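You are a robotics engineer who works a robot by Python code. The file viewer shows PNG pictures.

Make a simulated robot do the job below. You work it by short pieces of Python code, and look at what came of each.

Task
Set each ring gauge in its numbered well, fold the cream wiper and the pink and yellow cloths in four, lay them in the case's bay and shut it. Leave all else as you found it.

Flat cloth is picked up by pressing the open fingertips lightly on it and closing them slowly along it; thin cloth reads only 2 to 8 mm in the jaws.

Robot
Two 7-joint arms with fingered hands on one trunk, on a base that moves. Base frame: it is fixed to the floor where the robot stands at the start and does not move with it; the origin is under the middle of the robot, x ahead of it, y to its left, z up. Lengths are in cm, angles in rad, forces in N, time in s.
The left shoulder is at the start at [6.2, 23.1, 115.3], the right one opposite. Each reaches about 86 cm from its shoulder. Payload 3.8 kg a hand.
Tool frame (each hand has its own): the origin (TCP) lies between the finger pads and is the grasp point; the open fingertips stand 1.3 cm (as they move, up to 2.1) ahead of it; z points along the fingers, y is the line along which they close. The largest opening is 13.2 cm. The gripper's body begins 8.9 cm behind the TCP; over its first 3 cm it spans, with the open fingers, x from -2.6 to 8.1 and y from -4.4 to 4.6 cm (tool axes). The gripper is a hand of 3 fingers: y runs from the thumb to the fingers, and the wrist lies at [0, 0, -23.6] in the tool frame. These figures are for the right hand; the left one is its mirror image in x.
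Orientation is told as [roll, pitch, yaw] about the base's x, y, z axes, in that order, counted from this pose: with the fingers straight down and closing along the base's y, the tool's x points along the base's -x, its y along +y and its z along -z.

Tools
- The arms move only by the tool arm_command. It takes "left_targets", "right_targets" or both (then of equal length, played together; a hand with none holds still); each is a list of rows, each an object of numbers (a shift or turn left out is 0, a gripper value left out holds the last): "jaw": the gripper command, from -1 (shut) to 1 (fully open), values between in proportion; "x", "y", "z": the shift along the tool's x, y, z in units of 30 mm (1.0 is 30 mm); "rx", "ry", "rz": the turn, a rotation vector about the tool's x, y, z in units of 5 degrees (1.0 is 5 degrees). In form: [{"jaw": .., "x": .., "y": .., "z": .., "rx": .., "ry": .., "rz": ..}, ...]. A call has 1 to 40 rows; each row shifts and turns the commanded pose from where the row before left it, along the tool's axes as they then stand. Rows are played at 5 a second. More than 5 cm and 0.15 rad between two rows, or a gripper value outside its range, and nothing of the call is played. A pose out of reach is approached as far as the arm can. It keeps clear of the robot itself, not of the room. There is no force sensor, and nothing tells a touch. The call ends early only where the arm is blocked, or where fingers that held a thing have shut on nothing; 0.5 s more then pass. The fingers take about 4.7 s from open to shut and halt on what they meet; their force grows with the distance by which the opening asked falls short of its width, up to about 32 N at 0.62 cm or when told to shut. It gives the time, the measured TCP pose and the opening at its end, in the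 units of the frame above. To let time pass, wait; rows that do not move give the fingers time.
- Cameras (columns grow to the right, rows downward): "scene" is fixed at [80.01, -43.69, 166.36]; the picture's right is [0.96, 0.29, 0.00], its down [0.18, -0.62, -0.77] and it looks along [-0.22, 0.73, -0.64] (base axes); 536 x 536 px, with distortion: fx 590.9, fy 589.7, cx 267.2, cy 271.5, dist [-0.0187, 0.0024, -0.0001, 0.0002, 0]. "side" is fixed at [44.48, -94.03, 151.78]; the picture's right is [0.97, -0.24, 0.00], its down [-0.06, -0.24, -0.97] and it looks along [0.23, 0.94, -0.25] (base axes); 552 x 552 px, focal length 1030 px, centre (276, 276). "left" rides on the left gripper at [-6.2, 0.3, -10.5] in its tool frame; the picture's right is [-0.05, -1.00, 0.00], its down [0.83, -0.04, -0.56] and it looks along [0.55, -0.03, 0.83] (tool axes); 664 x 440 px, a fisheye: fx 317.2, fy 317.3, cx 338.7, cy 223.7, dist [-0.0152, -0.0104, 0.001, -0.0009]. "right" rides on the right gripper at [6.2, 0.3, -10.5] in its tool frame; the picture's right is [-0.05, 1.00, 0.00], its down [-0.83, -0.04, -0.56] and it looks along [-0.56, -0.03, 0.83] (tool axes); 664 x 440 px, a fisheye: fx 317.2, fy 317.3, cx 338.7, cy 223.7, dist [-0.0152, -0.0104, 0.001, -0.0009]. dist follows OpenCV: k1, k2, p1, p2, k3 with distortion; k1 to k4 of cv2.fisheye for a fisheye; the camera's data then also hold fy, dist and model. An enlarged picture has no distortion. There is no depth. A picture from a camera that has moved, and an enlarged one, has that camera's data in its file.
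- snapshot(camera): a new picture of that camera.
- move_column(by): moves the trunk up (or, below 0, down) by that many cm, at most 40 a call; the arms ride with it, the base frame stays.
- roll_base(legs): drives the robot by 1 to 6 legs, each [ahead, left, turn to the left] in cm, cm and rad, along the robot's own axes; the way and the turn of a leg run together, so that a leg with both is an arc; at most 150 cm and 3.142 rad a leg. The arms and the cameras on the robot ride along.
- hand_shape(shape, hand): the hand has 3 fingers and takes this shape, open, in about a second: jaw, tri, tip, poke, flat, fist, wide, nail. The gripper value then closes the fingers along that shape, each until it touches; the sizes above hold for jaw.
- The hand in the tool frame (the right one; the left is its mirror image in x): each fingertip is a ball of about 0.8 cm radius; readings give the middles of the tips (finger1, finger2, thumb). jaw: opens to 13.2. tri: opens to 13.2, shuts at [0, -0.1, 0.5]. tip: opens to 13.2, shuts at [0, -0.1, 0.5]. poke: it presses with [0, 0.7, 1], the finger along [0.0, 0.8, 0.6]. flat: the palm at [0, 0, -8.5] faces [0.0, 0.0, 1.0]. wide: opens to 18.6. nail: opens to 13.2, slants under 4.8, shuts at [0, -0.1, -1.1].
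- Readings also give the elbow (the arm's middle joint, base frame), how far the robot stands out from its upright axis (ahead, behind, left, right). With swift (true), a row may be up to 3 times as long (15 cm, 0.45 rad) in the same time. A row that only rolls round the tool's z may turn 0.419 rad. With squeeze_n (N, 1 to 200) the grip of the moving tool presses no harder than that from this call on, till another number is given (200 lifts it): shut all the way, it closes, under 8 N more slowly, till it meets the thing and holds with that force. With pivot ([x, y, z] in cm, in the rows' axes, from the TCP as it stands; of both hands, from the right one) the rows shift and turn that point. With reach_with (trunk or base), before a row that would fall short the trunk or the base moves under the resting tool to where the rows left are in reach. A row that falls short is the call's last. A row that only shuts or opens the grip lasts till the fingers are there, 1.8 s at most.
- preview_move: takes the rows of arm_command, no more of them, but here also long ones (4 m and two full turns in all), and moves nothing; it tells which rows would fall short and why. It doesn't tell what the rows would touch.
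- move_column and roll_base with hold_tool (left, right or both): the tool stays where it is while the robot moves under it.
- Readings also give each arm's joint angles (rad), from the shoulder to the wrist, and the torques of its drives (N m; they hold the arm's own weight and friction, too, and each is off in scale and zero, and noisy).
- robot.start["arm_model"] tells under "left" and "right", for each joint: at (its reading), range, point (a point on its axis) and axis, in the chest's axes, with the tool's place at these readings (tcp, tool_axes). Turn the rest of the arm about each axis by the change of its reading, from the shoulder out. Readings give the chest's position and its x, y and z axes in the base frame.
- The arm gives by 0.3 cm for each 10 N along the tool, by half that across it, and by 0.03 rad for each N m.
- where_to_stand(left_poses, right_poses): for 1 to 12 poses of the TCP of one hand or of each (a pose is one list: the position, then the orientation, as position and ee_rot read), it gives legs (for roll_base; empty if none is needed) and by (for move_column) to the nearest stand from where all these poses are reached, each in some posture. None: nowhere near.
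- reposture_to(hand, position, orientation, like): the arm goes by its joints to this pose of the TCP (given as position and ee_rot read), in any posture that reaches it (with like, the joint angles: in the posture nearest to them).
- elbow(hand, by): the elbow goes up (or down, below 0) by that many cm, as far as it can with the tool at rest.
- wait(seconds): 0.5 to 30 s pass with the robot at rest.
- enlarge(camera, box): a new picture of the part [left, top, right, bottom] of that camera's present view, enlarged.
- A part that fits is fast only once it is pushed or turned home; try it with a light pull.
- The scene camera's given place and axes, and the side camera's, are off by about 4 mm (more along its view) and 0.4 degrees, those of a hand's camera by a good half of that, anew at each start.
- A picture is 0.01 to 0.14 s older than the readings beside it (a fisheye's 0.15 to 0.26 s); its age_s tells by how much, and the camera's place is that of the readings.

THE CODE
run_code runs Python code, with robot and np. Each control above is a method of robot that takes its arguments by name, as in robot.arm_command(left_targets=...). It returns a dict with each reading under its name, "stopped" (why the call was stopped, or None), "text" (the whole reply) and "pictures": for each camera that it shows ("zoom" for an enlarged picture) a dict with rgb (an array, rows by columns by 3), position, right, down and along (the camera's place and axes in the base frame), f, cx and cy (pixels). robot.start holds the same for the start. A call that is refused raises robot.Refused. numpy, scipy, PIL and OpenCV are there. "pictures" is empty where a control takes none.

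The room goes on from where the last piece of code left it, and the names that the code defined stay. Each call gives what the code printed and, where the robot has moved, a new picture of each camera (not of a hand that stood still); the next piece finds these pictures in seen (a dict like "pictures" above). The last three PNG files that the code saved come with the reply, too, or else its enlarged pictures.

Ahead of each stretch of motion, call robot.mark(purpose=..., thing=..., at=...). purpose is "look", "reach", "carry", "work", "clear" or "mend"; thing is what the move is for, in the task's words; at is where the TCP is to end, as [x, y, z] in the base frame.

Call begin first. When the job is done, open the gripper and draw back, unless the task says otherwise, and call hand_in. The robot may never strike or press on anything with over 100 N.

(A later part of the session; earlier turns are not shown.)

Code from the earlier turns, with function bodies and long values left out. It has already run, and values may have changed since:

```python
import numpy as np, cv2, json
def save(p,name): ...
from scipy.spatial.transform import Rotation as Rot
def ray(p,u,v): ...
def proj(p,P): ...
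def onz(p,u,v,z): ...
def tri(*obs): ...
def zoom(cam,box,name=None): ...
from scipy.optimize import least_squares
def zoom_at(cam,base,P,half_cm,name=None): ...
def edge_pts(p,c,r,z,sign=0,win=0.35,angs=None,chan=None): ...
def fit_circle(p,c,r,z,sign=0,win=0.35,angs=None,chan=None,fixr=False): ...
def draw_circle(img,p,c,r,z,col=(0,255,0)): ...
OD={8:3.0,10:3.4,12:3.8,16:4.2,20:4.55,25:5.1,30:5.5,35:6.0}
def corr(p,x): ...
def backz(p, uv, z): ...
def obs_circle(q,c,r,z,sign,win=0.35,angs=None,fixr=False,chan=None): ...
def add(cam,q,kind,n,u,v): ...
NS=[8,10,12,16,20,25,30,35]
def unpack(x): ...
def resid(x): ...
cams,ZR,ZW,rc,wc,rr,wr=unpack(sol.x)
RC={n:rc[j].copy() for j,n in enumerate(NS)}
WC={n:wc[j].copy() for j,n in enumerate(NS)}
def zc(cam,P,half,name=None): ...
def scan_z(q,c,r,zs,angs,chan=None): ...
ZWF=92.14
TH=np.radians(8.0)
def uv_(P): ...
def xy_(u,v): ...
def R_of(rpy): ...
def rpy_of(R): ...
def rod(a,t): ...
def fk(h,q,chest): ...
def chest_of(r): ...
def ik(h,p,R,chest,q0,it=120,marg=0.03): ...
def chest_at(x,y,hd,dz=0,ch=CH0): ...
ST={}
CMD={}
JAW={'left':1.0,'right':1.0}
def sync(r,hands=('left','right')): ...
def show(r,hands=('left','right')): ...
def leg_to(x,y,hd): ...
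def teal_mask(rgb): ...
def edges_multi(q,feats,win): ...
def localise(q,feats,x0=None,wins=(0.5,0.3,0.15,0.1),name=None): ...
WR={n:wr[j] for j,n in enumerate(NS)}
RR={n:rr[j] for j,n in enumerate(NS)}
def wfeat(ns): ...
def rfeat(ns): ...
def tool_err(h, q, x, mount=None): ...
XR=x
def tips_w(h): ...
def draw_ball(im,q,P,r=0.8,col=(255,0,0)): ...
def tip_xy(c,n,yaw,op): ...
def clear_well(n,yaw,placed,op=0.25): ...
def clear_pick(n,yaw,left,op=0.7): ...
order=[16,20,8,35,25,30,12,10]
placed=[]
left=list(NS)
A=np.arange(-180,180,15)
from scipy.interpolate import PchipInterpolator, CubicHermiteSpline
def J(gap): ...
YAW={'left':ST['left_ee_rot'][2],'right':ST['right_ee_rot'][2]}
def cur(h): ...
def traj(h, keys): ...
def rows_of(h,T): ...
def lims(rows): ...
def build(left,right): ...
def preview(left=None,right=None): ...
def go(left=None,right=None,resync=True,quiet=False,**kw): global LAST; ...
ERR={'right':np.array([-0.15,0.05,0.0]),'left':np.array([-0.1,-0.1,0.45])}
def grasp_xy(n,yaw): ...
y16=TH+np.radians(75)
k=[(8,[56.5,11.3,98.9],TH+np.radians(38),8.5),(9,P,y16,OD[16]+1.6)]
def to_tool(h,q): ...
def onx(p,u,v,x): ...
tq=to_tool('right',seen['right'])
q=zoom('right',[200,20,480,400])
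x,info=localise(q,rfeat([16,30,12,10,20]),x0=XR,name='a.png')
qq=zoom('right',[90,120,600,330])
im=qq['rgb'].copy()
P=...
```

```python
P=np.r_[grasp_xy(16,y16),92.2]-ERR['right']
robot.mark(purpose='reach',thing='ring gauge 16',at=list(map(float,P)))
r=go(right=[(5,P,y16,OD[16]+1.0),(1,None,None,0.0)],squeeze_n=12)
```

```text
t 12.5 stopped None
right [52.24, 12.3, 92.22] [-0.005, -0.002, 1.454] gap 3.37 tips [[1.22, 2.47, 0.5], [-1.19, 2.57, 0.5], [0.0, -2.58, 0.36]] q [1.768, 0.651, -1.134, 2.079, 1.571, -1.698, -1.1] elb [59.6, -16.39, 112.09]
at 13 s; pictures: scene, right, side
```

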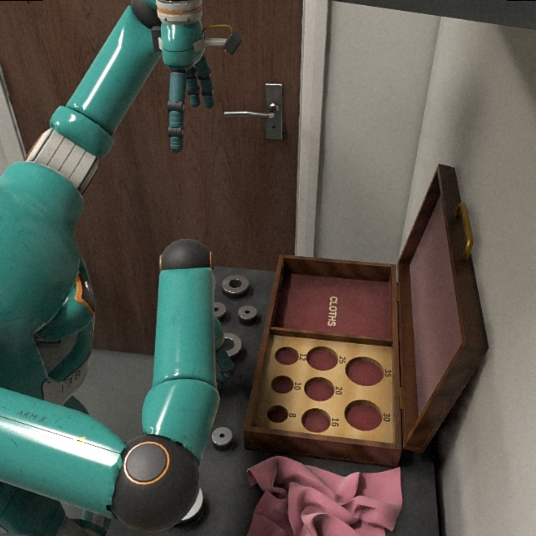

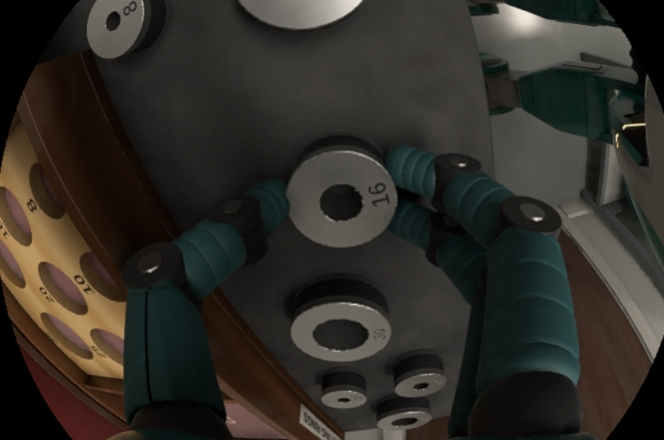

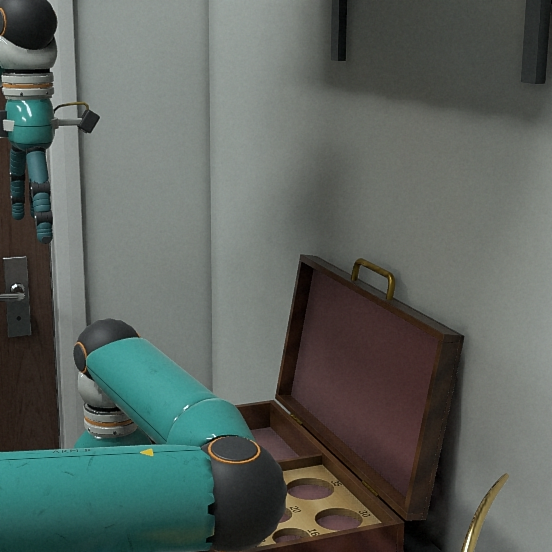

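```python
def fit_ring(q,n,c0,name=None,wins=(0.5,0.3,0.15,0.1),tilt_sd=0.03,im=None):
    # ring top: centre (3) and tilt (2), in the frame of picture q
    x=np.r_[c0,0,0]
    def local(x):
        Rr=Rot.from_rotvec([x[3],x[4],0]).as_matrix(); t=dict(q)
        t['position']=Rr.T@(np.array(q['position'])-x[:3])
        for k in ('right','down','along'): t[k]=Rr.T@np.array(q[k])
        return t
    feats=[(np.zeros(2),OD[n]/2-0.01,0,-1),(np.zeros(2),n/20,0,1)]
    for w in wins:
        U=edges_multi(local(x),feats[:1],w)+edges_multi(local(x),feats[1:],min(w,n/20*0.8))
        def f(x):
            t=local(x); o=[]
            for (c,r,z,s),uv in zip(feats,U):
                if len(uv): P=backz(t,uv,0); o.append((np.hypot(P[:,0],P[:,1])-r)/0.04)
            return np.r_[np.concatenate(o),(x[2]-c0[2])/0.3,x[3:]/tilt_sd]
        s=least_squares(f,x,loss='cauchy',f_scale=max(w*4,0.6),x_scale=[1,1,1,.1,.1]); x=s.x
    res=s.fun[:-3]*0.04
    if im is not None:
        for c,r,z,sg in feats: draw_circle(im,local(x),c,r,0,(255,0,0))
        draw_circle(im,local(x),np.zeros(2),OD[n]/2,-2.2,(255,255,0))
    return x,(len(res),round(float(np.mean(np.abs(res)<0.04)),2))
def hull_mask(q,c,n,grow=0.15):
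    a=np.linspace(0,2*np.pi,40); r=OD[n]/2+grow
    P=np.vstack([np.c_[c[0]+r*np.cos(a),c[1]+r*np.sin(a),np.full(40,c[2]+dz)] for dz in (0,-2.2)])
    m=np.zeros(q['rgb'].shape[:2],np.uint8); cv2.fillConvexPoly(m,cv2.convexHull(proj(q,P).astype(np.int32)),1); return m>0
MOUNT={'right':np.array([-0.29,0.06,0.2]),'left':np.zeros(3)}
def xguess(h):
    R=R_of(ST[h+'_ee_rot']); return np.r_[ERR[h]+R@MOUNT[h],0,0,0]
def held(h,n):
    q=zoom(h,[250,110,430,290]); q=corr(q,xguess(h))
    p=np.array(ST[h+'_position'])+ERR[h]; R=R_of(ST[h+'_ee_rot'])
    x,info=fit_ring(q,n,p+R@np.array([0,0.13,0]))
    off=R.T@(x[:3]-p); print('ring top in tool',off,'tilt deg',np.degrees(x[3:]),info); return off
HOLD={}
def carry(h,n,yaw,zb=95.9,stop=0.6):
    off=HOLD[h]; c=cur(h); Rn=R_of([0,0,yaw])
    end=np.r_[WC[n],ZW+stop+2.2]-Rn@off-ERR[h]
    ztop=zb+2.2+off[2]-ERR[h][2]
    d=end[:2]-c[:2]; L=np.linalg.norm(d); nm=int(max(np.ceil(L*0.8/2.4),np.ceil(abs(yaw-c[5])/0.085)))
    d1=d/L*min(1.0,0.06*L)
    return [(5,np.r_[c[:2]+d1,ztop-0.6],c[5]+0.05*(yaw-c[5])),(nm//2,np.r_[c[:2]+d*0.5,ztop+0.3],(c[5]+yaw)/2),(nm-nm//2+1,np.r_[end[:2]-d1*0.5,ztop-0.5],yaw),(4,end,yaw)]
PLACED={}
def align(h,n,name='a.png',box=(170,20,520,400)):
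    q=zoom(h,box); x0=xguess(h); p=np.array(ST[h+'_position'])+ERR[h]; R=R_of(ST[h+'_ee_rot'])
    c0=p+R@HOLD[h]; qq=corr(q,x0)
    xr,_=fit_ring(qq,n,c0); m=hull_mask(qq,xr[:3],n)
    for k in PLACED: m|=hull_mask(qq,np.r_[WC[k],ZWF+2.2],k,0.05)
    q['mask']=m
    feats=wfeat([k for k in NS if k not in PLACED])
    for k,c in PLACED.items():
        if c is not None: feats+=[(c,RR[k],ZWF+2.2,-1)]
    q['mask']=hull_mask(qq,xr[:3],n) if PLACED and False else m
    x,info=localise(q,wfeat([k for k in NS if k not in PLACED]),x0=x0,wins=(0.35,0.25,0.15,0.1))
    print('cam corr',x[:3]-x0[:3],np.degrees(x[3:]),info)
    q2=corr(zoom(h,[240,100,440,300]),x); im2=q2['rgb'].copy()
    xr,info=fit_ring(q2,n,xr[:3]+x[:3]-x0[:3],im=im2); draw_circle(im2,q2,WC[n],WR[n],ZW)
    im=q['rgb'].copy()
    for k in NS: draw_circle(im,corr(q,x),WC[k],WR[k],ZW)
    save(np.hstack([im,im2]),name)
    nrm=Rot.from_rotvec([xr[3],xr[4],0]).apply([0,0,1]); bot=xr[:3]-2.2*nrm
    print('ring top',xr[:3],'tilt',np.degrees(xr[3:]),info,'top-well',xr[:2]-WC[n],'bottom-well',bot[:2]-WC[n],'bottom over insert',round(bot[2]-ZW,2))
    return xr
HOLD['right']=held('right',16)
k=carry('right',16,y16); preview(right=k); print(traj('right',k)[:,:3])
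```

```text
ring top in tool [-0.01  0.15 -0.02] tilt deg [-0.58  0.58] (108, 0.97)
{'right_targets': (17, array([3.72, 0.  ]))}
every row is in reach
right fingertips at the last pose, as now bent (base frame): [[69.3, 8.0, 95.3], [69.6, 10.3, 95.4], [74.5, 8.5, 95.4]]
[[52.33 12.28 92.96]
 [52.45 12.26 94.16]
 [52.63 12.23 95.51]
 [52.88 12.19 96.71]
 [53.23 12.13 97.48]
 [55.18 11.79 97.91]
 [58.82 11.16 98.24]
 [62.06 10.6  98.38]
 [64.48 10.19 98.33]
 [66.91  9.77 98.21]
 [69.06  9.39 98.03]
 [70.65  9.12 97.81]
 [71.39  8.99 97.58]
 [71.58  8.96 97.21]
 [71.73  8.93 96.69]
 [71.83  8.92 96.2 ]
 [71.88  8.91 95.92]]
at 13 s; pictures: scene, side, 084_zoom.png
```

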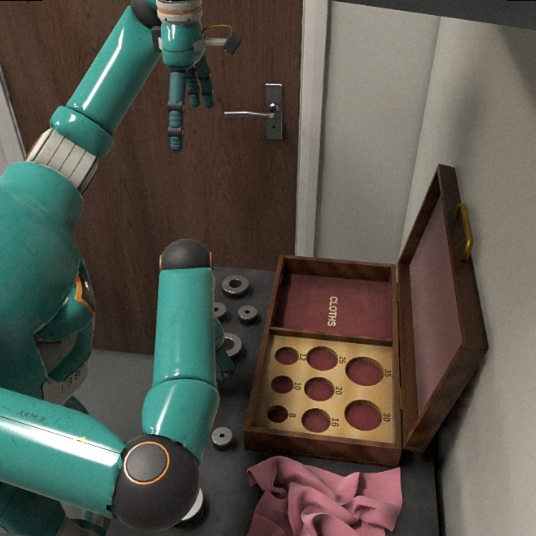

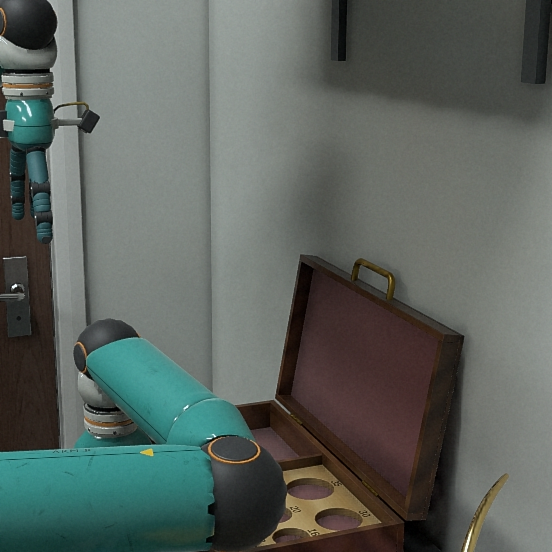

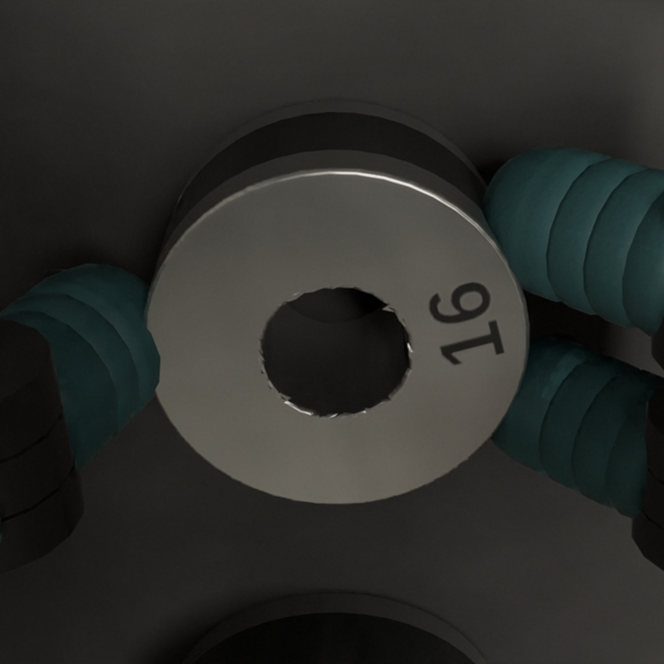

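```python
def smooth01(t): t=np.clip(t,0,1); return t*t*(3-2*t)
def arc(h,pts,rpy=None,gap=None,rad=3.0,vmax=3.2,acc=0.7,v0=0.3,v1=0.2,rot=(0.0,1.0),jw=(0.0,0.8),n=None,start=None):
    s0=np.r_[cur(h),JAW[h]] if start is None else np.array(start)
    P=[s0[:3]]+[np.array(p,float) for p in pts]; G=[P[0]]
    rads=rad if hasattr(rad,'__len__') else [rad]*(len(P)-2)
    for i in range(1,len(P)-1):
        a,b=P[i-1]-P[i],P[i+1]-P[i]; la,lb=np.linalg.norm(a),np.linalg.norm(b)
        A=P[i]+a/max(la,1e-9)*min(rads[i-1],la*(0.9 if i==1 else 0.5)); B=P[i]+b/max(lb,1e-9)*min(rads[i-1],lb*(0.9 if i==len(P)-2 else 0.5))
        for t in np.linspace(0,1,25): G.append((1-t)**2*A+2*t*(1-t)*P[i]+t*t*B)
    G.append(P[-1]); G=np.array(G); s=np.r_[0,np.cumsum(np.linalg.norm(np.diff(G,axis=0),axis=1)+1e-9)]; L=s[-1]
    ss=np.linspace(0,L,400); v=np.minimum(vmax,np.minimum(np.sqrt(v0**2+2*acc*ss),np.sqrt(v1**2+2*acc*0.7*(L-ss))))
    tt=np.r_[0,np.cumsum(np.diff(ss)/(0.5*(v[1:]+v[:-1])))]
    e=s0[3:6].copy() if rpy is None else (np.array([0,0,rpy]) if np.isscalar(rpy) else np.array(rpy,float))
    j=s0[6] if gap is None else J(gap)
    N=int(np.ceil(max(tt[-1],np.linalg.norm(e-s0[3:6])*1.5/0.14/(rot[1]-rot[0]),abs(j-s0[6])*6.6/0.55/(jw[1]-jw[0])*0.8,1))) if n is None else n
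    f=np.arange(1,N+1)/N; sf=np.interp(f*tt[-1],tt,ss)
    T=np.zeros((N,7))
    for a in range(3): T[:,a]=np.interp(sf,s,G[:,a])
    T[:,3:6]=s0[3:6]+np.outer(smooth01((f-rot[0])/(rot[1]-rot[0])),e-s0[3:6])
    T[:,6]=s0[6]+(j-s0[6])*np.clip((f-jw[0])/(jw[1]-jw[0]),0,1)
    return T
def grip_row(T,gap,n=1):
    v=T[-1].copy(); v[6]=J(gap); return np.vstack([T]+[v]*n)
def carry(h,n,yaw,zb=96.1,stop=0.6):
    off=HOLD[h]; c=cur(h); end=np.r_[WC[n],ZW+stop+2.2]-R_of([0,0,yaw])@off-ERR[h]
    zt=zb+2.2+off[2]-ERR[h][2]
    return arc(h,[np.r_[c[:2],zt],np.r_[end[:2],zt],end],yaw,rad=[2.5,2.0],rot=(0.15,0.85))
T=carry('right',16,y16); print(T[:,:3])
robot.mark(purpose='carry',thing='ring gauge 16',at=[float(WC[16][0]),float(WC[16][1]),94.5])
r=go(right=T)
xr=align('right',16)
```

```text
[[52.24 12.3  92.81]
 [52.24 12.3  94.  ]
 [52.24 12.3  95.81]
 [53.18 12.14 97.91]
 [56.01 11.65 98.28]
 [58.95 11.14 98.28]
 [61.9  10.63 98.28]
 [64.78 10.13 98.28]
 [67.28  9.7  98.28]
 [69.36  9.34 98.28]
 [70.99  9.06 98.07]
 [71.76  8.93 97.14]
 [71.88  8.91 96.32]
 [71.88  8.91 95.92]]
t 15.6 stopped None
right [71.85, 8.82, 95.87] [0.002, 0.002, 1.445] gap 3.37 tips [[1.22, 2.47, 0.5], [-1.19, 2.57, 0.5], [0.0, -2.58, 0.36]] q [1.866, 0.737, -1.164, 1.436, 1.609, -1.698, -1.778] elb [59.5, -18.09, 115.72]
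cam corr [0.1  0.08 0.35] [ 0.28 -0.23  0.15] (298, 0.96, 0.011)
ring top [71.66  9.03 96.26] tilt [-0.85  1.54] (109, 0.93) top-well [0.08 0.05] bottom-well [0.02 0.01] bottom over insert 0.92
at 16 s; pictures: scene, right, side, a.png
```

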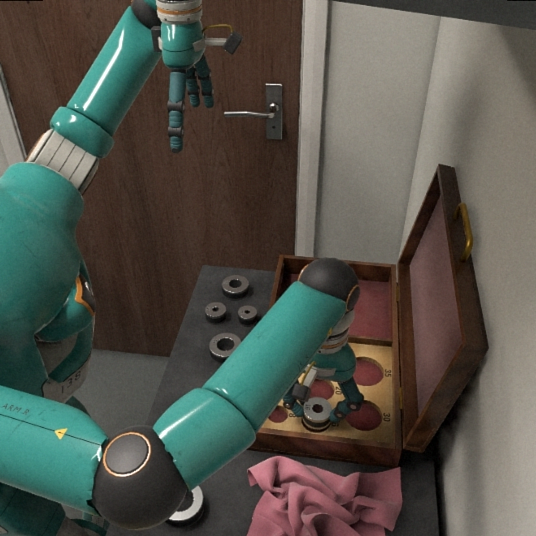

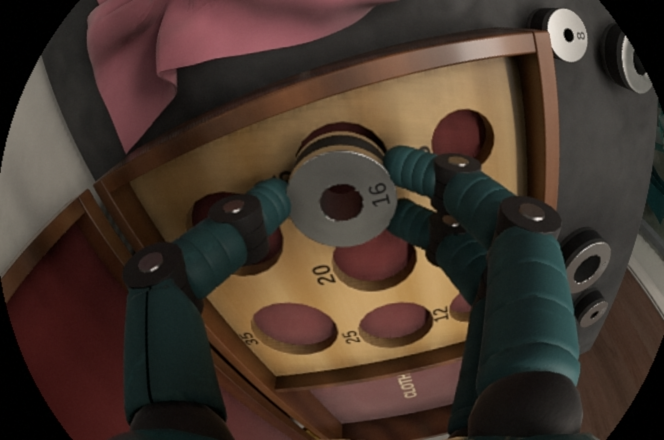

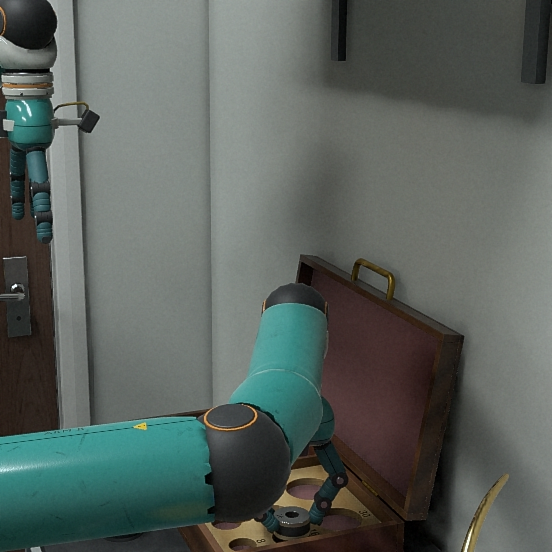

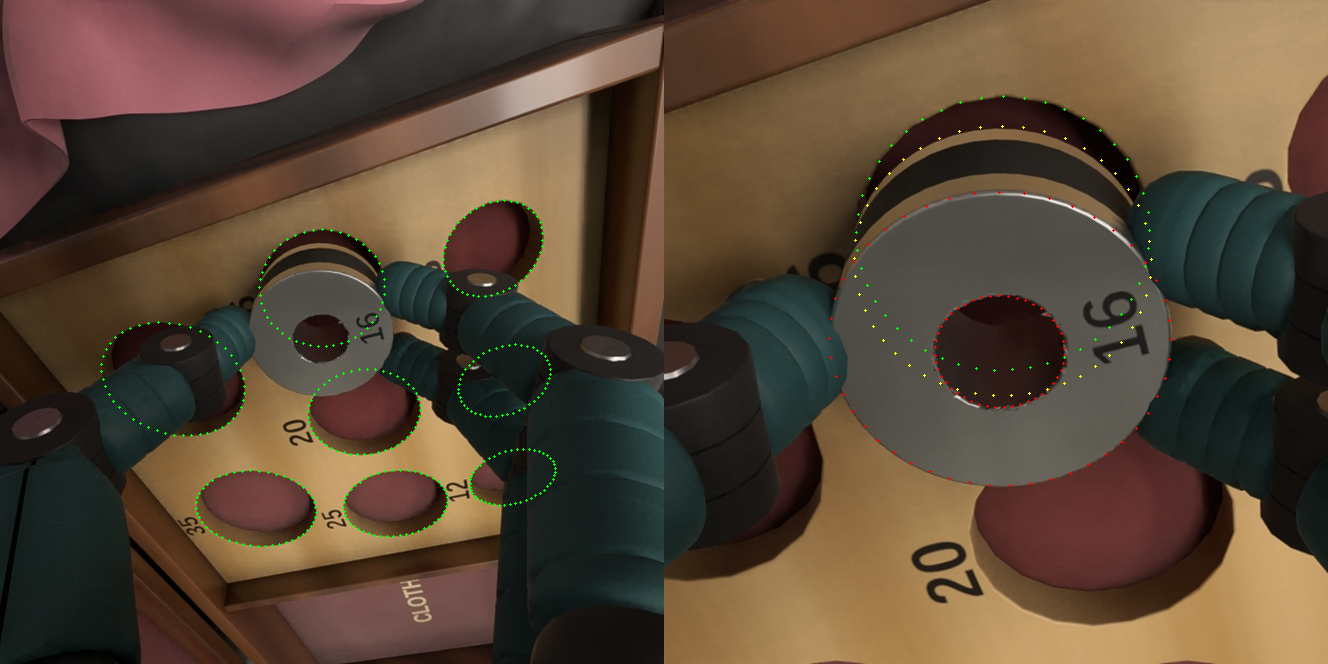

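```python
def cross(n,c,cams=('scene','side'),extra=None,name='b.png'):
    obs=[]; ims=[]
    for cam in cams:
        q=zc(cam,c,4); im=q['rgb'].copy()
        x,info=fit_ring(q,n,np.array(c[:3]),im=im,wins=(0.3,0.2,0.12,0.1),tilt_sd=0.01); print(cam,x[:3],info)
        draw_circle(im,q,WC[n],WR[n],ZW); ims.append(cv2.resize(im,(500,500)))
        if info[0]*info[1]>35: obs.append((q,*proj(q,x[:3])[0]))
    if extra is not None: obs.append(extra)
    save(np.hstack(ims),name)
    if len(obs)>1:
        P,e=tri(*obs); print('triangulated',P,e,'off',P[:2]-WC[n]); return P
P=cross(16,xr[:3])
```

```text
scene [71.6   9.36 95.49] (112, 0.89)
side [71.51  8.4  96.32] (85, 0.69)
triangulated [71.66  8.99 96.  ] [0.0, 0.0] off [0.08 0.01]
at 16 s; pictures: b.png
```

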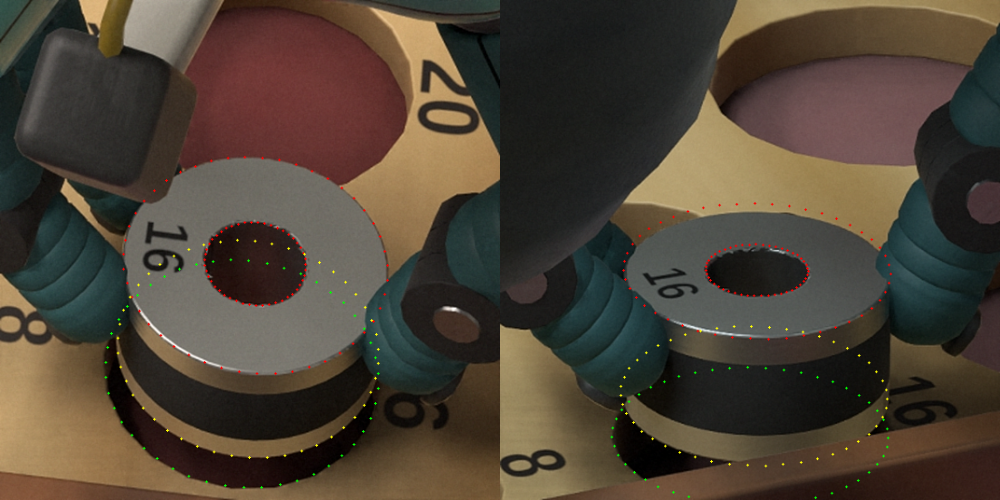

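```python
def fit_ring_multi(qs,n,c0,wins=(0.45,0.3,0.2,0.12,0.1),name=None,tilt_sd=0.05):
    x=np.r_[c0[:3],0,0]
    def local(q,x):
        Rr=Rot.from_rotvec([x[3],x[4],0]).as_matrix(); t=dict(q)
        t['position']=Rr.T@(np.array(q['position'])-x[:3])
        for k in ('right','down','along'): t[k]=Rr.T@np.array(q[k])
        return t
    feats=[(np.zeros(2),RR[n],0,-1),(np.zeros(2),n/20,0,1)]
    for w in wins:
        U=[edges_multi(local(q,x),feats[:1],w)+edges_multi(local(q,x),feats[1:],min(w,n/20*0.8)) for q in qs]
        def f(x,split=False):
            O=[]
            for q,UU in zip(qs,U):
                t=local(q,x); o=[np.zeros(0)]
                for (c,r,z,s),uv in zip(feats,UU):
                    if len(uv): P=backz(t,uv,0); o.append((np.hypot(P[:,0],P[:,1])-r)/0.04)
                O.append(np.concatenate(o))
            return O if split else np.r_[np.concatenate(O),x[3:]/tilt_sd]
        x=least_squares(f,x,loss='cauchy',f_scale=max(w*5,0.6),x_scale=[1,1,1,.1,.1]).x
    info=[(len(o),round(float(np.mean(np.abs(o)<1)),2) if len(o) else 0) for o in f(x,True)]
    if name:
        ims=[]
        for q in qs:
            im=q['rgb'].copy()
            for c,r,z,sg in feats: draw_circle(im,local(q,x),c,r,0,(255,0,0))
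            draw_circle(im,local(q,x),np.zeros(2),RR[n],-2.2,(255,255,0)); draw_circle(im,q,WC[n],WR[n],ZW); ims.append(cv2.resize(im,(480,480)))
        save(np.hstack(ims),name)
    nrm=Rot.from_rotvec([x[3],x[4],0]).apply([0,0,1]); bot=x[:3]-2.2*nrm
    print('ring top',x[:3],'tilt',np.degrees(x[3:]),info,'top-well',x[:2]-WC[n],'bottom-well',bot[:2]-WC[n],'bottom over insert',round(bot[2]-ZW,2))
    return x,bot
def handcam(h,n,box=(170,20,520,400)):
    q=zoom(h,box); x0=xguess(h); p=np.array(ST[h+'_position'])+ERR[h]; R=R_of(ST[h+'_ee_rot'])
    qq=corr(q,x0); xr,_=fit_ring(qq,n,p+R@HOLD[h]); m=hull_mask(qq,xr[:3],n)
    for k in PLACED: m|=hull_mask(qq,np.r_[WC[k],ZWF+2.2],k,0.1)
    q['mask']=m
    x,info=localise(q,wfeat([k for k in NS if k not in PLACED]),x0=x0,wins=(0.35,0.25,0.15,0.1))
    print('cam corr',x[:3]-x0[:3],np.degrees(x[3:]),info)
    return corr(zoom(h,[240,100,440,300]),x),xr[:3]+x[:3]-x0[:3]
qh,c0=handcam('right',16)
qs=[zc('scene',P,4),zc('side',P,4)]
x,b=fit_ring_multi(qs,16,P,name='a.png')
x,b=fit_ring_multi(qs+[qh],16,P,name='b.png')
```

```text
cam corr [0.1  0.08 0.35] [ 0.28 -0.22  0.15] (300, 0.95, 0.01)
ring top [71.66  9.04 95.92] tilt [0.25 0.57] [(110, 0.87), (99, 0.8)] top-well [0.08 0.05] bottom-well [0.06 0.06] bottom over insert 0.58
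ring top [71.66  9.05 95.92] tilt [0.21 0.84] [(111, 0.91), (100, 0.76), (71, 0.17)] top-well [0.08 0.06] bottom-well [0.05 0.07] bottom over insert 0.58
at 16 s; pictures: a.png, b.png
```

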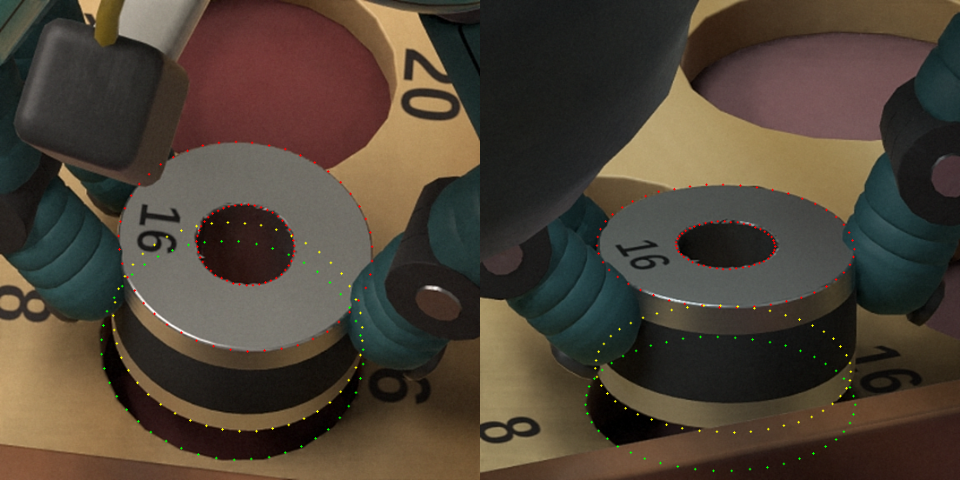

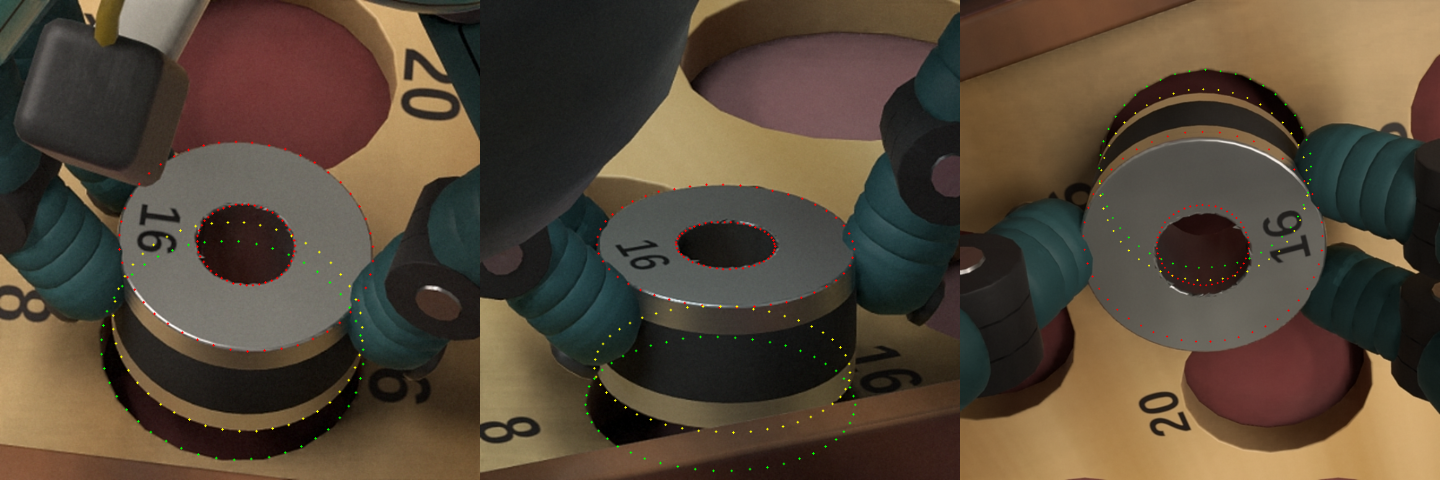

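```python
def insert(h,n,bot,depth=0.72,rows=6):
    c=cur(h); d=np.r_[WC[n]-bot[:2],ZW-depth-bot[2]]
    T=np.tile(np.r_[c,JAW[h]],(rows+1,1)); f=np.r_[np.arange(1,rows+1)/rows,1]
    T[:,2]+=d[2]*np.r_[smooth01(f[:-1])*0.4+0.6*f[:-1],1]; T[:,:2]+=np.outer(np.clip(f*rows/1.5,0,1),d[:2])
    r=go(**{h:T}); print('aim',T[-1,:3]); return r
r=insert('right',16,b)
x,b=fit_ring_multi([zc('scene',[*WC[16],94.6],4),zc('side',[*WC[16],94.6],4)],16,np.r_[WC[16],94.62],name='a.png')
```

```text
t 17.2 stopped None
right [71.79, 8.76, 94.58] [0.002, 0.002, 1.445] gap 3.37 tips [[1.22, 2.47, 0.5], [-1.19, 2.57, 0.5], [0.0, -2.58, 0.36]] q [1.843, 0.735, -1.171, 1.449, 1.592, -1.681, -1.773] elb [59.48, -18.3, 114.91]
aim [71.8   8.75 94.57]
ring top [71.6   8.96 94.6 ] tilt [-0.39  0.11] [(112, 0.87), (99, 0.73)] top-well [ 0.02 -0.02] bottom-well [ 0.02 -0.04] bottom over insert -0.74
at 17 s; pictures: scene, right, side, a.png
```

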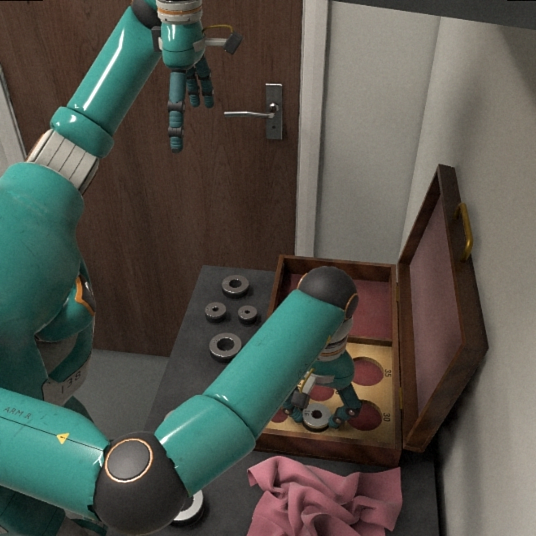

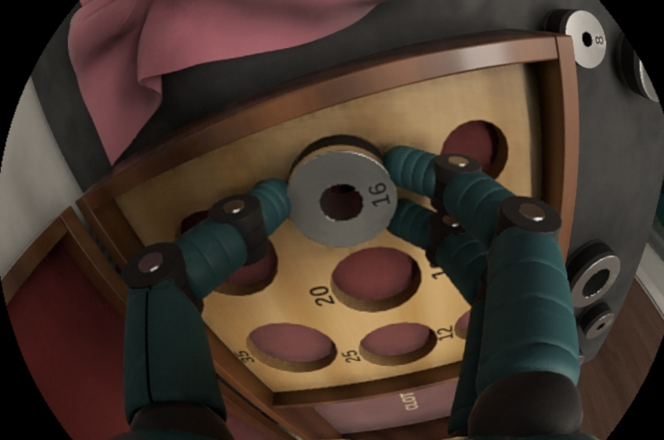

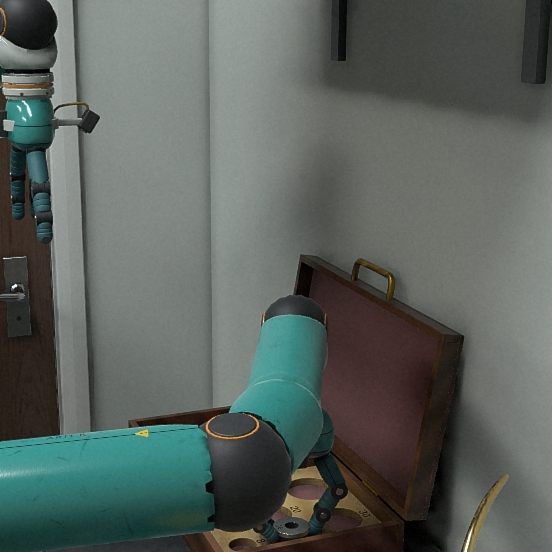

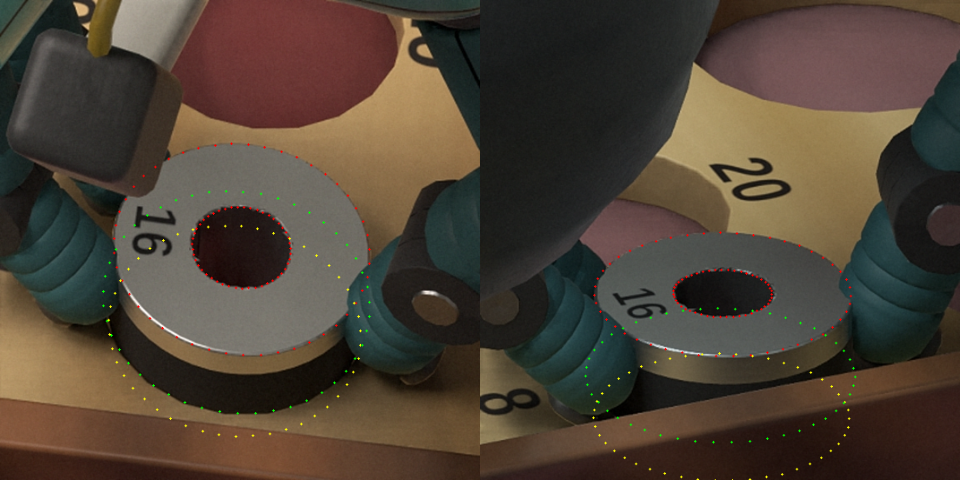

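```python
def touch_gap(n):
    r=OD[n]/2+0.8; return r+np.sqrt(r*r-1.44)-1.7
def release(h,n,op=0.55):
    robot.mark(purpose='clear',thing='ring gauge %d'%n,at=list(map(float,cur(h)[:3]+[0,0,3])))
    T=np.array([np.r_[cur(h),J(touch_gap(n)+op)]]); r=go(**{h:T},quiet=True); print('released, gap',r[h+'_finger_gap']); PLACED[n]=None
def pick_T(h,n,yaw,zt=97.3,grip=0.0,op=1.3):
    c=cur(h); end=np.r_[grasp_xy(n,yaw),ZR-0.05+grip]-ERR[h]; zt=zt-ERR[h][2]
    T=arc(h,[np.r_[c[:2],zt],np.r_[end[:2],zt],end],yaw,gap=touch_gap(n)+op,rad=[1.5,2.0],rot=(0.15,0.72),jw=(0.18,0.7))
    return grip_row(np.vstack([T,T[-1:]]),0.0)
def pick(h,n,yaw,sq=12,**kw):
    T=pick_T(h,n,yaw,**kw); robot.mark(purpose='reach',thing='ring gauge %d'%n,at=list(map(float,T[-1,:3])))
    r=go(**{h:T},squeeze_n=sq); HOLD[h]=held(h,n); return r
def carry_go(h,n,yaw,**kw):
    T=carry(h,n,yaw,**kw); T=np.vstack([T,T[-1:]])
    robot.mark(purpose='carry',thing='ring gauge %d'%n,at=[float(WC[n][0]),float(WC[n][1]),94.6]); return go(**{h:T})
def measure(h,n,cams=('scene','side'),name='a.png'):
    qh,c0=handcam(h,n)
    x1,b1=fit_ring_multi([qh],n,c0,tilt_sd=0.02)
    return fit_ring_multi([zc(c,c0,4) for c in cams]+[qh],n,c0,name=name)
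release('right',16)
r=pick('right',20,y16)
```

```text
released, gap 4.25
t 22.7 stopped None
right [51.98, 3.68, 92.22] [-0.003, 0.0, 1.445] gap 3.89 tips [[1.21, 2.8, 0.52], [-1.12, 2.79, 0.47], [-0.03, -2.87, 0.32]] q [1.723, 0.944, -1.134, 2.302, 1.628, -1.632, -1.152] elb [57.7, -25.59, 113.91]
ring top in tool [-0.01  0.1  -0.06] tilt deg [-0.1   0.53] (111, 0.96)
at 23 s; pictures: scene, right, side, 103_zoom.png
```

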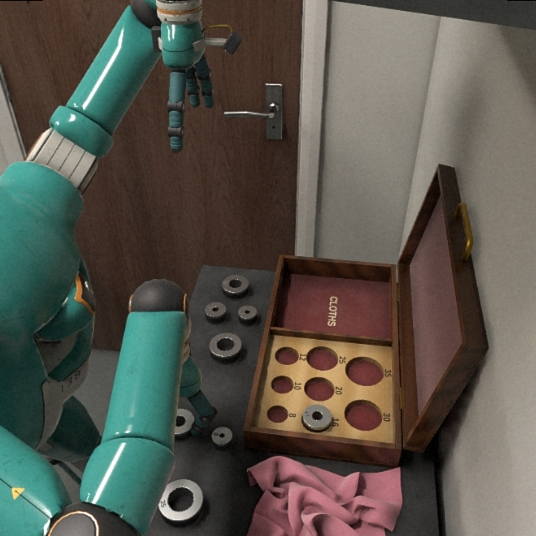

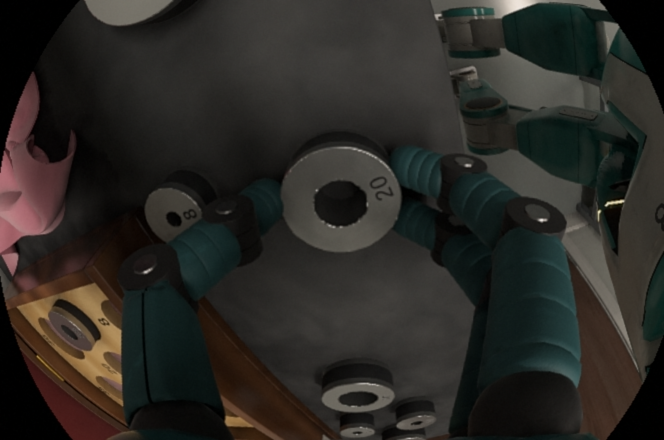

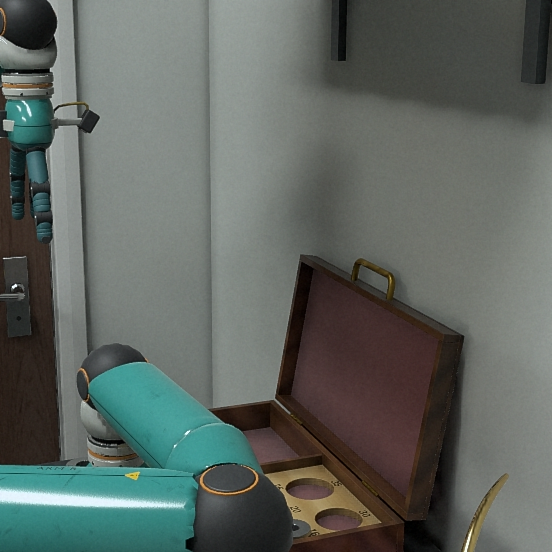

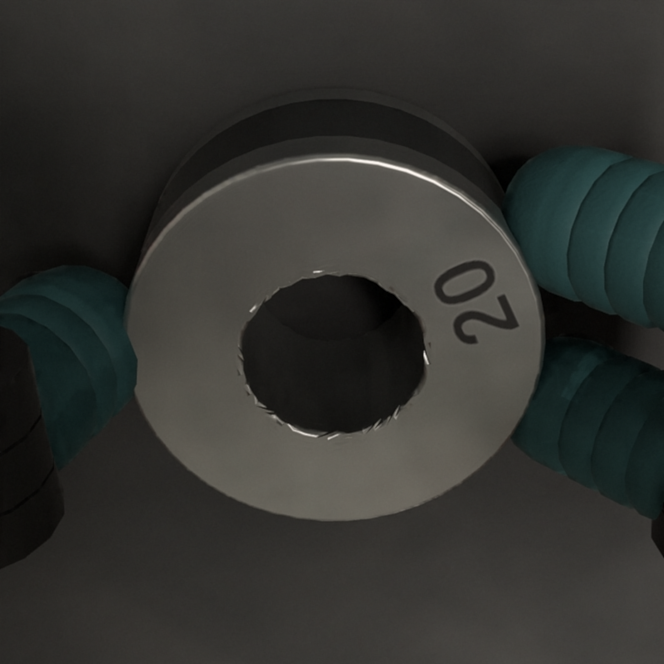

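```python
x,b=fit_ring_multi([zc('scene',[*WC[16],94.3],4)],16,np.r_[WC[16],94.34],tilt_sd=0.02)
r=carry_go('right',20,y16)
x,b=measure('right',20)
```

```text
ring top [71.63  9.29 93.83] tilt [-0.04 -0.41] [(128, 0.92)] top-well [0.05 0.31] bottom-well [0.07 0.31] bottom over insert -1.51
t 25.9 stopped None
right [70.99, 14.81, 95.87] [0.005, 0.002, 1.454] gap 3.89 tips [[1.21, 2.8, 0.52], [-1.12, 2.79, 0.47], [-0.03, -2.78, 0.4]] q [1.908, 0.567, -1.168, 1.3, 1.585, -1.703, -1.751] elb [59.6, -12.5, 115.61]
cam corr [-0.02  0.13  0.2 ] [ 0.22 -0.3   0.2 ] (242, 0.97, 0.01)
ring top [70.75 15.14 96.09] tilt [-0.83  0.58] [(111, 0.91)] top-well [-0.    0.29] bottom-well [-0.03  0.26] bottom over insert 0.75
ring top [70.82 15.14 95.89] tilt [-0.5  -0.93] [(110, 0.78), (101, 0.64), (100, 0.27)] top-well [0.06 0.29] bottom-well [0.1  0.27] bottom over insert 0.55
at 26 s; pictures: scene, right, side, a.png
```

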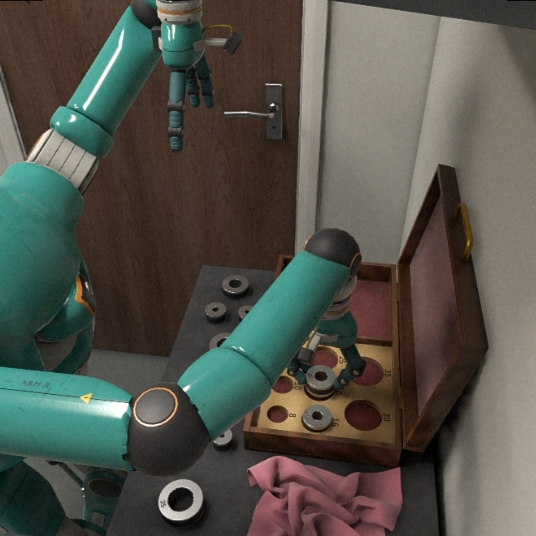

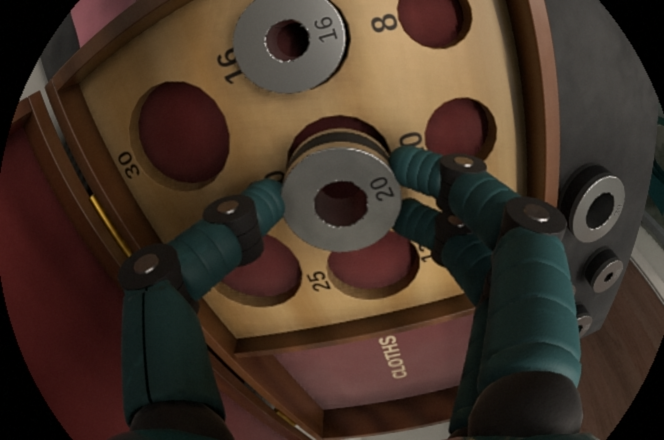

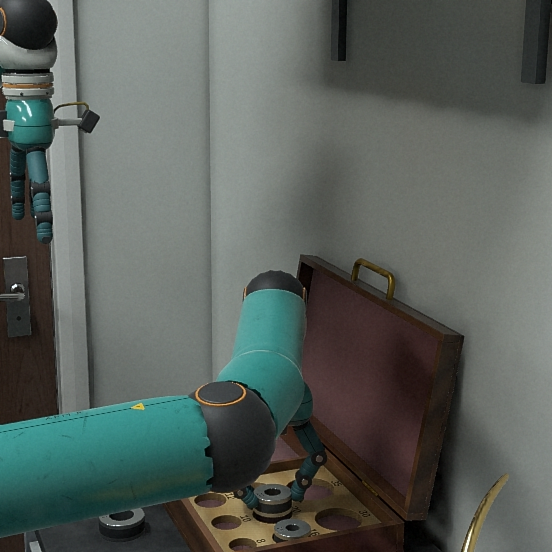

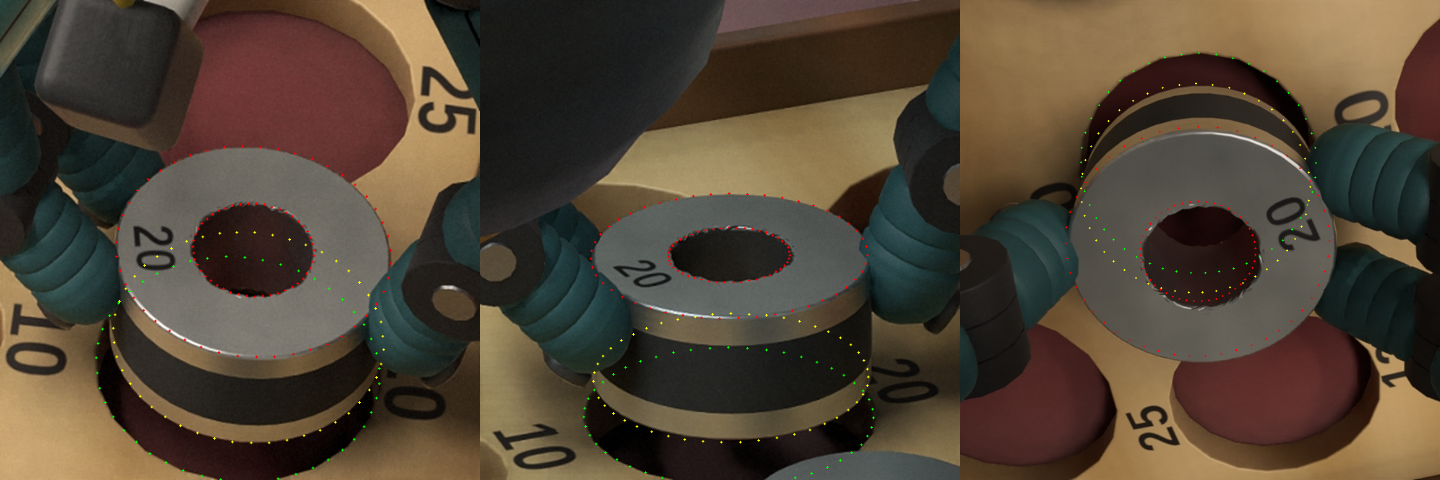

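```python
x,b=fit_ring_multi([zc(c,x[:3],4) for c in ('scene','side')],20,x[:3])
r=insert('right',20,b,rows=7)
def check(n,z=94.6,cams=('scene','side'),name='a.png'):
    return fit_ring_multi([zc(c,[*WC[n],z],4) for c in cams],n,np.r_[WC[n],z],name=name)
x,b=check(20)
```

```text
ring top [70.82 15.1  95.9 ] tilt [-0.55 -0.91] [(110, 0.91), (100, 0.7)] top-well [0.07 0.25] bottom-well [0.1  0.23] bottom over insert 0.56
t 27.6 stopped None
right [70.9, 14.62, 94.58] [0.004, 0.0, 1.454] gap 3.89 tips [[1.21, 2.8, 0.52], [-1.12, 2.79, 0.47], [-0.03, -2.78, 0.4]] q [1.901, 0.579, -1.197, 1.321, 1.59, -1.672, -1.744] elb [59.7, -12.9, 115.18]
aim [70.89 14.58 94.59]
ring top [70.72 14.89 94.63] tilt [-0.8 -1. ] [(110, 0.94), (103, 0.71)] top-well [-0.03  0.03] bottom-well [0.01 0.  ] bottom over insert -0.71
at 28 s; pictures: scene, right, side, a.png
```

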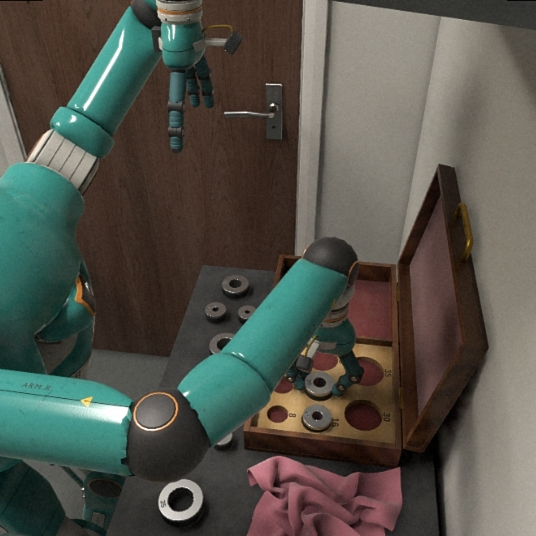

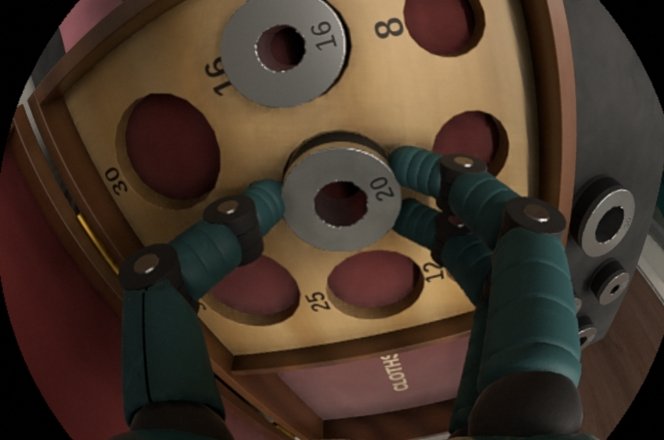

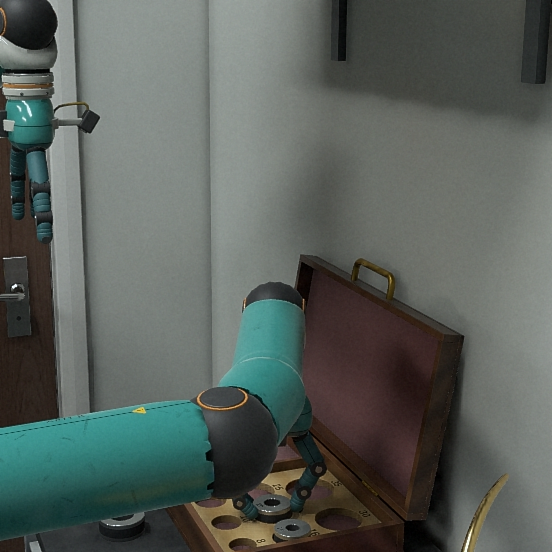

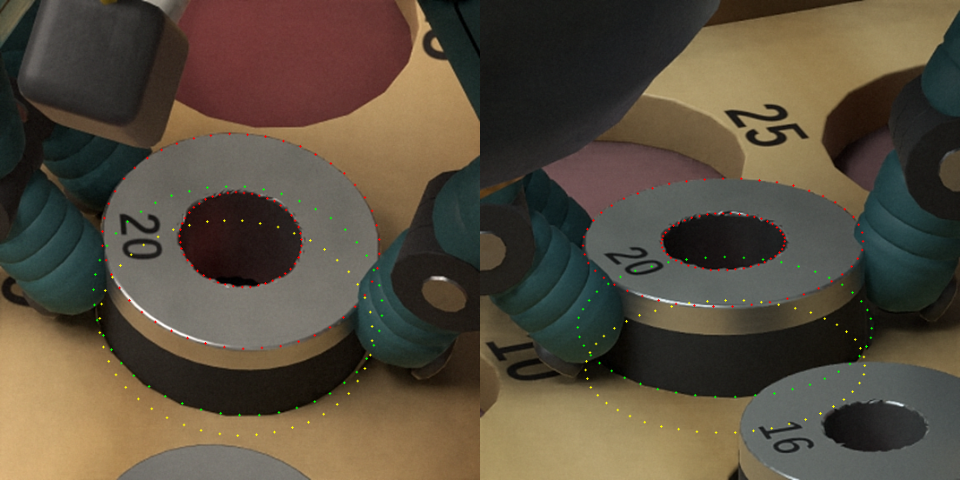

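```python
release('right',20)
r=pick('right',8,TH+np.radians(12),op=1.2)
assert abs(r['right_finger_gap']-touch_gap(8))<0.7
r=carry_go('right',8,TH-np.radians(22))
x,b=measure('right',8)
```

```text
released, gap 4.62
t 34.7 stopped None
right [58.98, 2.95, 92.22] [-0.002, -0.002, 0.347] gap 2.26 tips [[1.23, 1.93, 0.5], [-1.27, 2.01, 0.45], [0.05, -1.91, 0.37]] q [1.742, 0.995, -1.176, 2.093, 1.625, -1.602, -0.307] elb [57.21, -26.9, 114.81]
ring top in tool [-0.01  0.36 -0.08] tilt deg [-1.05  0.16] (102, 1.0)
t 37.1 stopped None
right [65.86, 8.11, 95.83] [0.002, -0.002, -0.244] gap 2.29 tips [[1.23, 1.93, 0.5], [-1.27, 2.01, 0.45], [0.05, -1.91, 0.37]] q [1.88, 0.833, -1.206, 1.723, 1.672, -1.648, 0.112] elb [58.89, -20.92, 116.89]
cam corr [-0.01 -0.07  0.07] [-0.07 -0.23  0.09] (146, 0.95, 0.009)
ring top [65.86  8.41 95.94] tilt [-0.18  0.43] [(104, 0.99)] top-well [ 0.08 -0.1 ] bottom-well [ 0.06 -0.11] bottom over insert 0.6
ring top [65.85  8.4  95.94] tilt [ 2.18 -0.19] [(87, 0.93), (94, 0.4), (102, 0.97)] top-well [ 0.07 -0.11] bottom-well [ 0.08 -0.02] bottom over insert 0.6
at 37 s; pictures: scene, right, side, a.png
```

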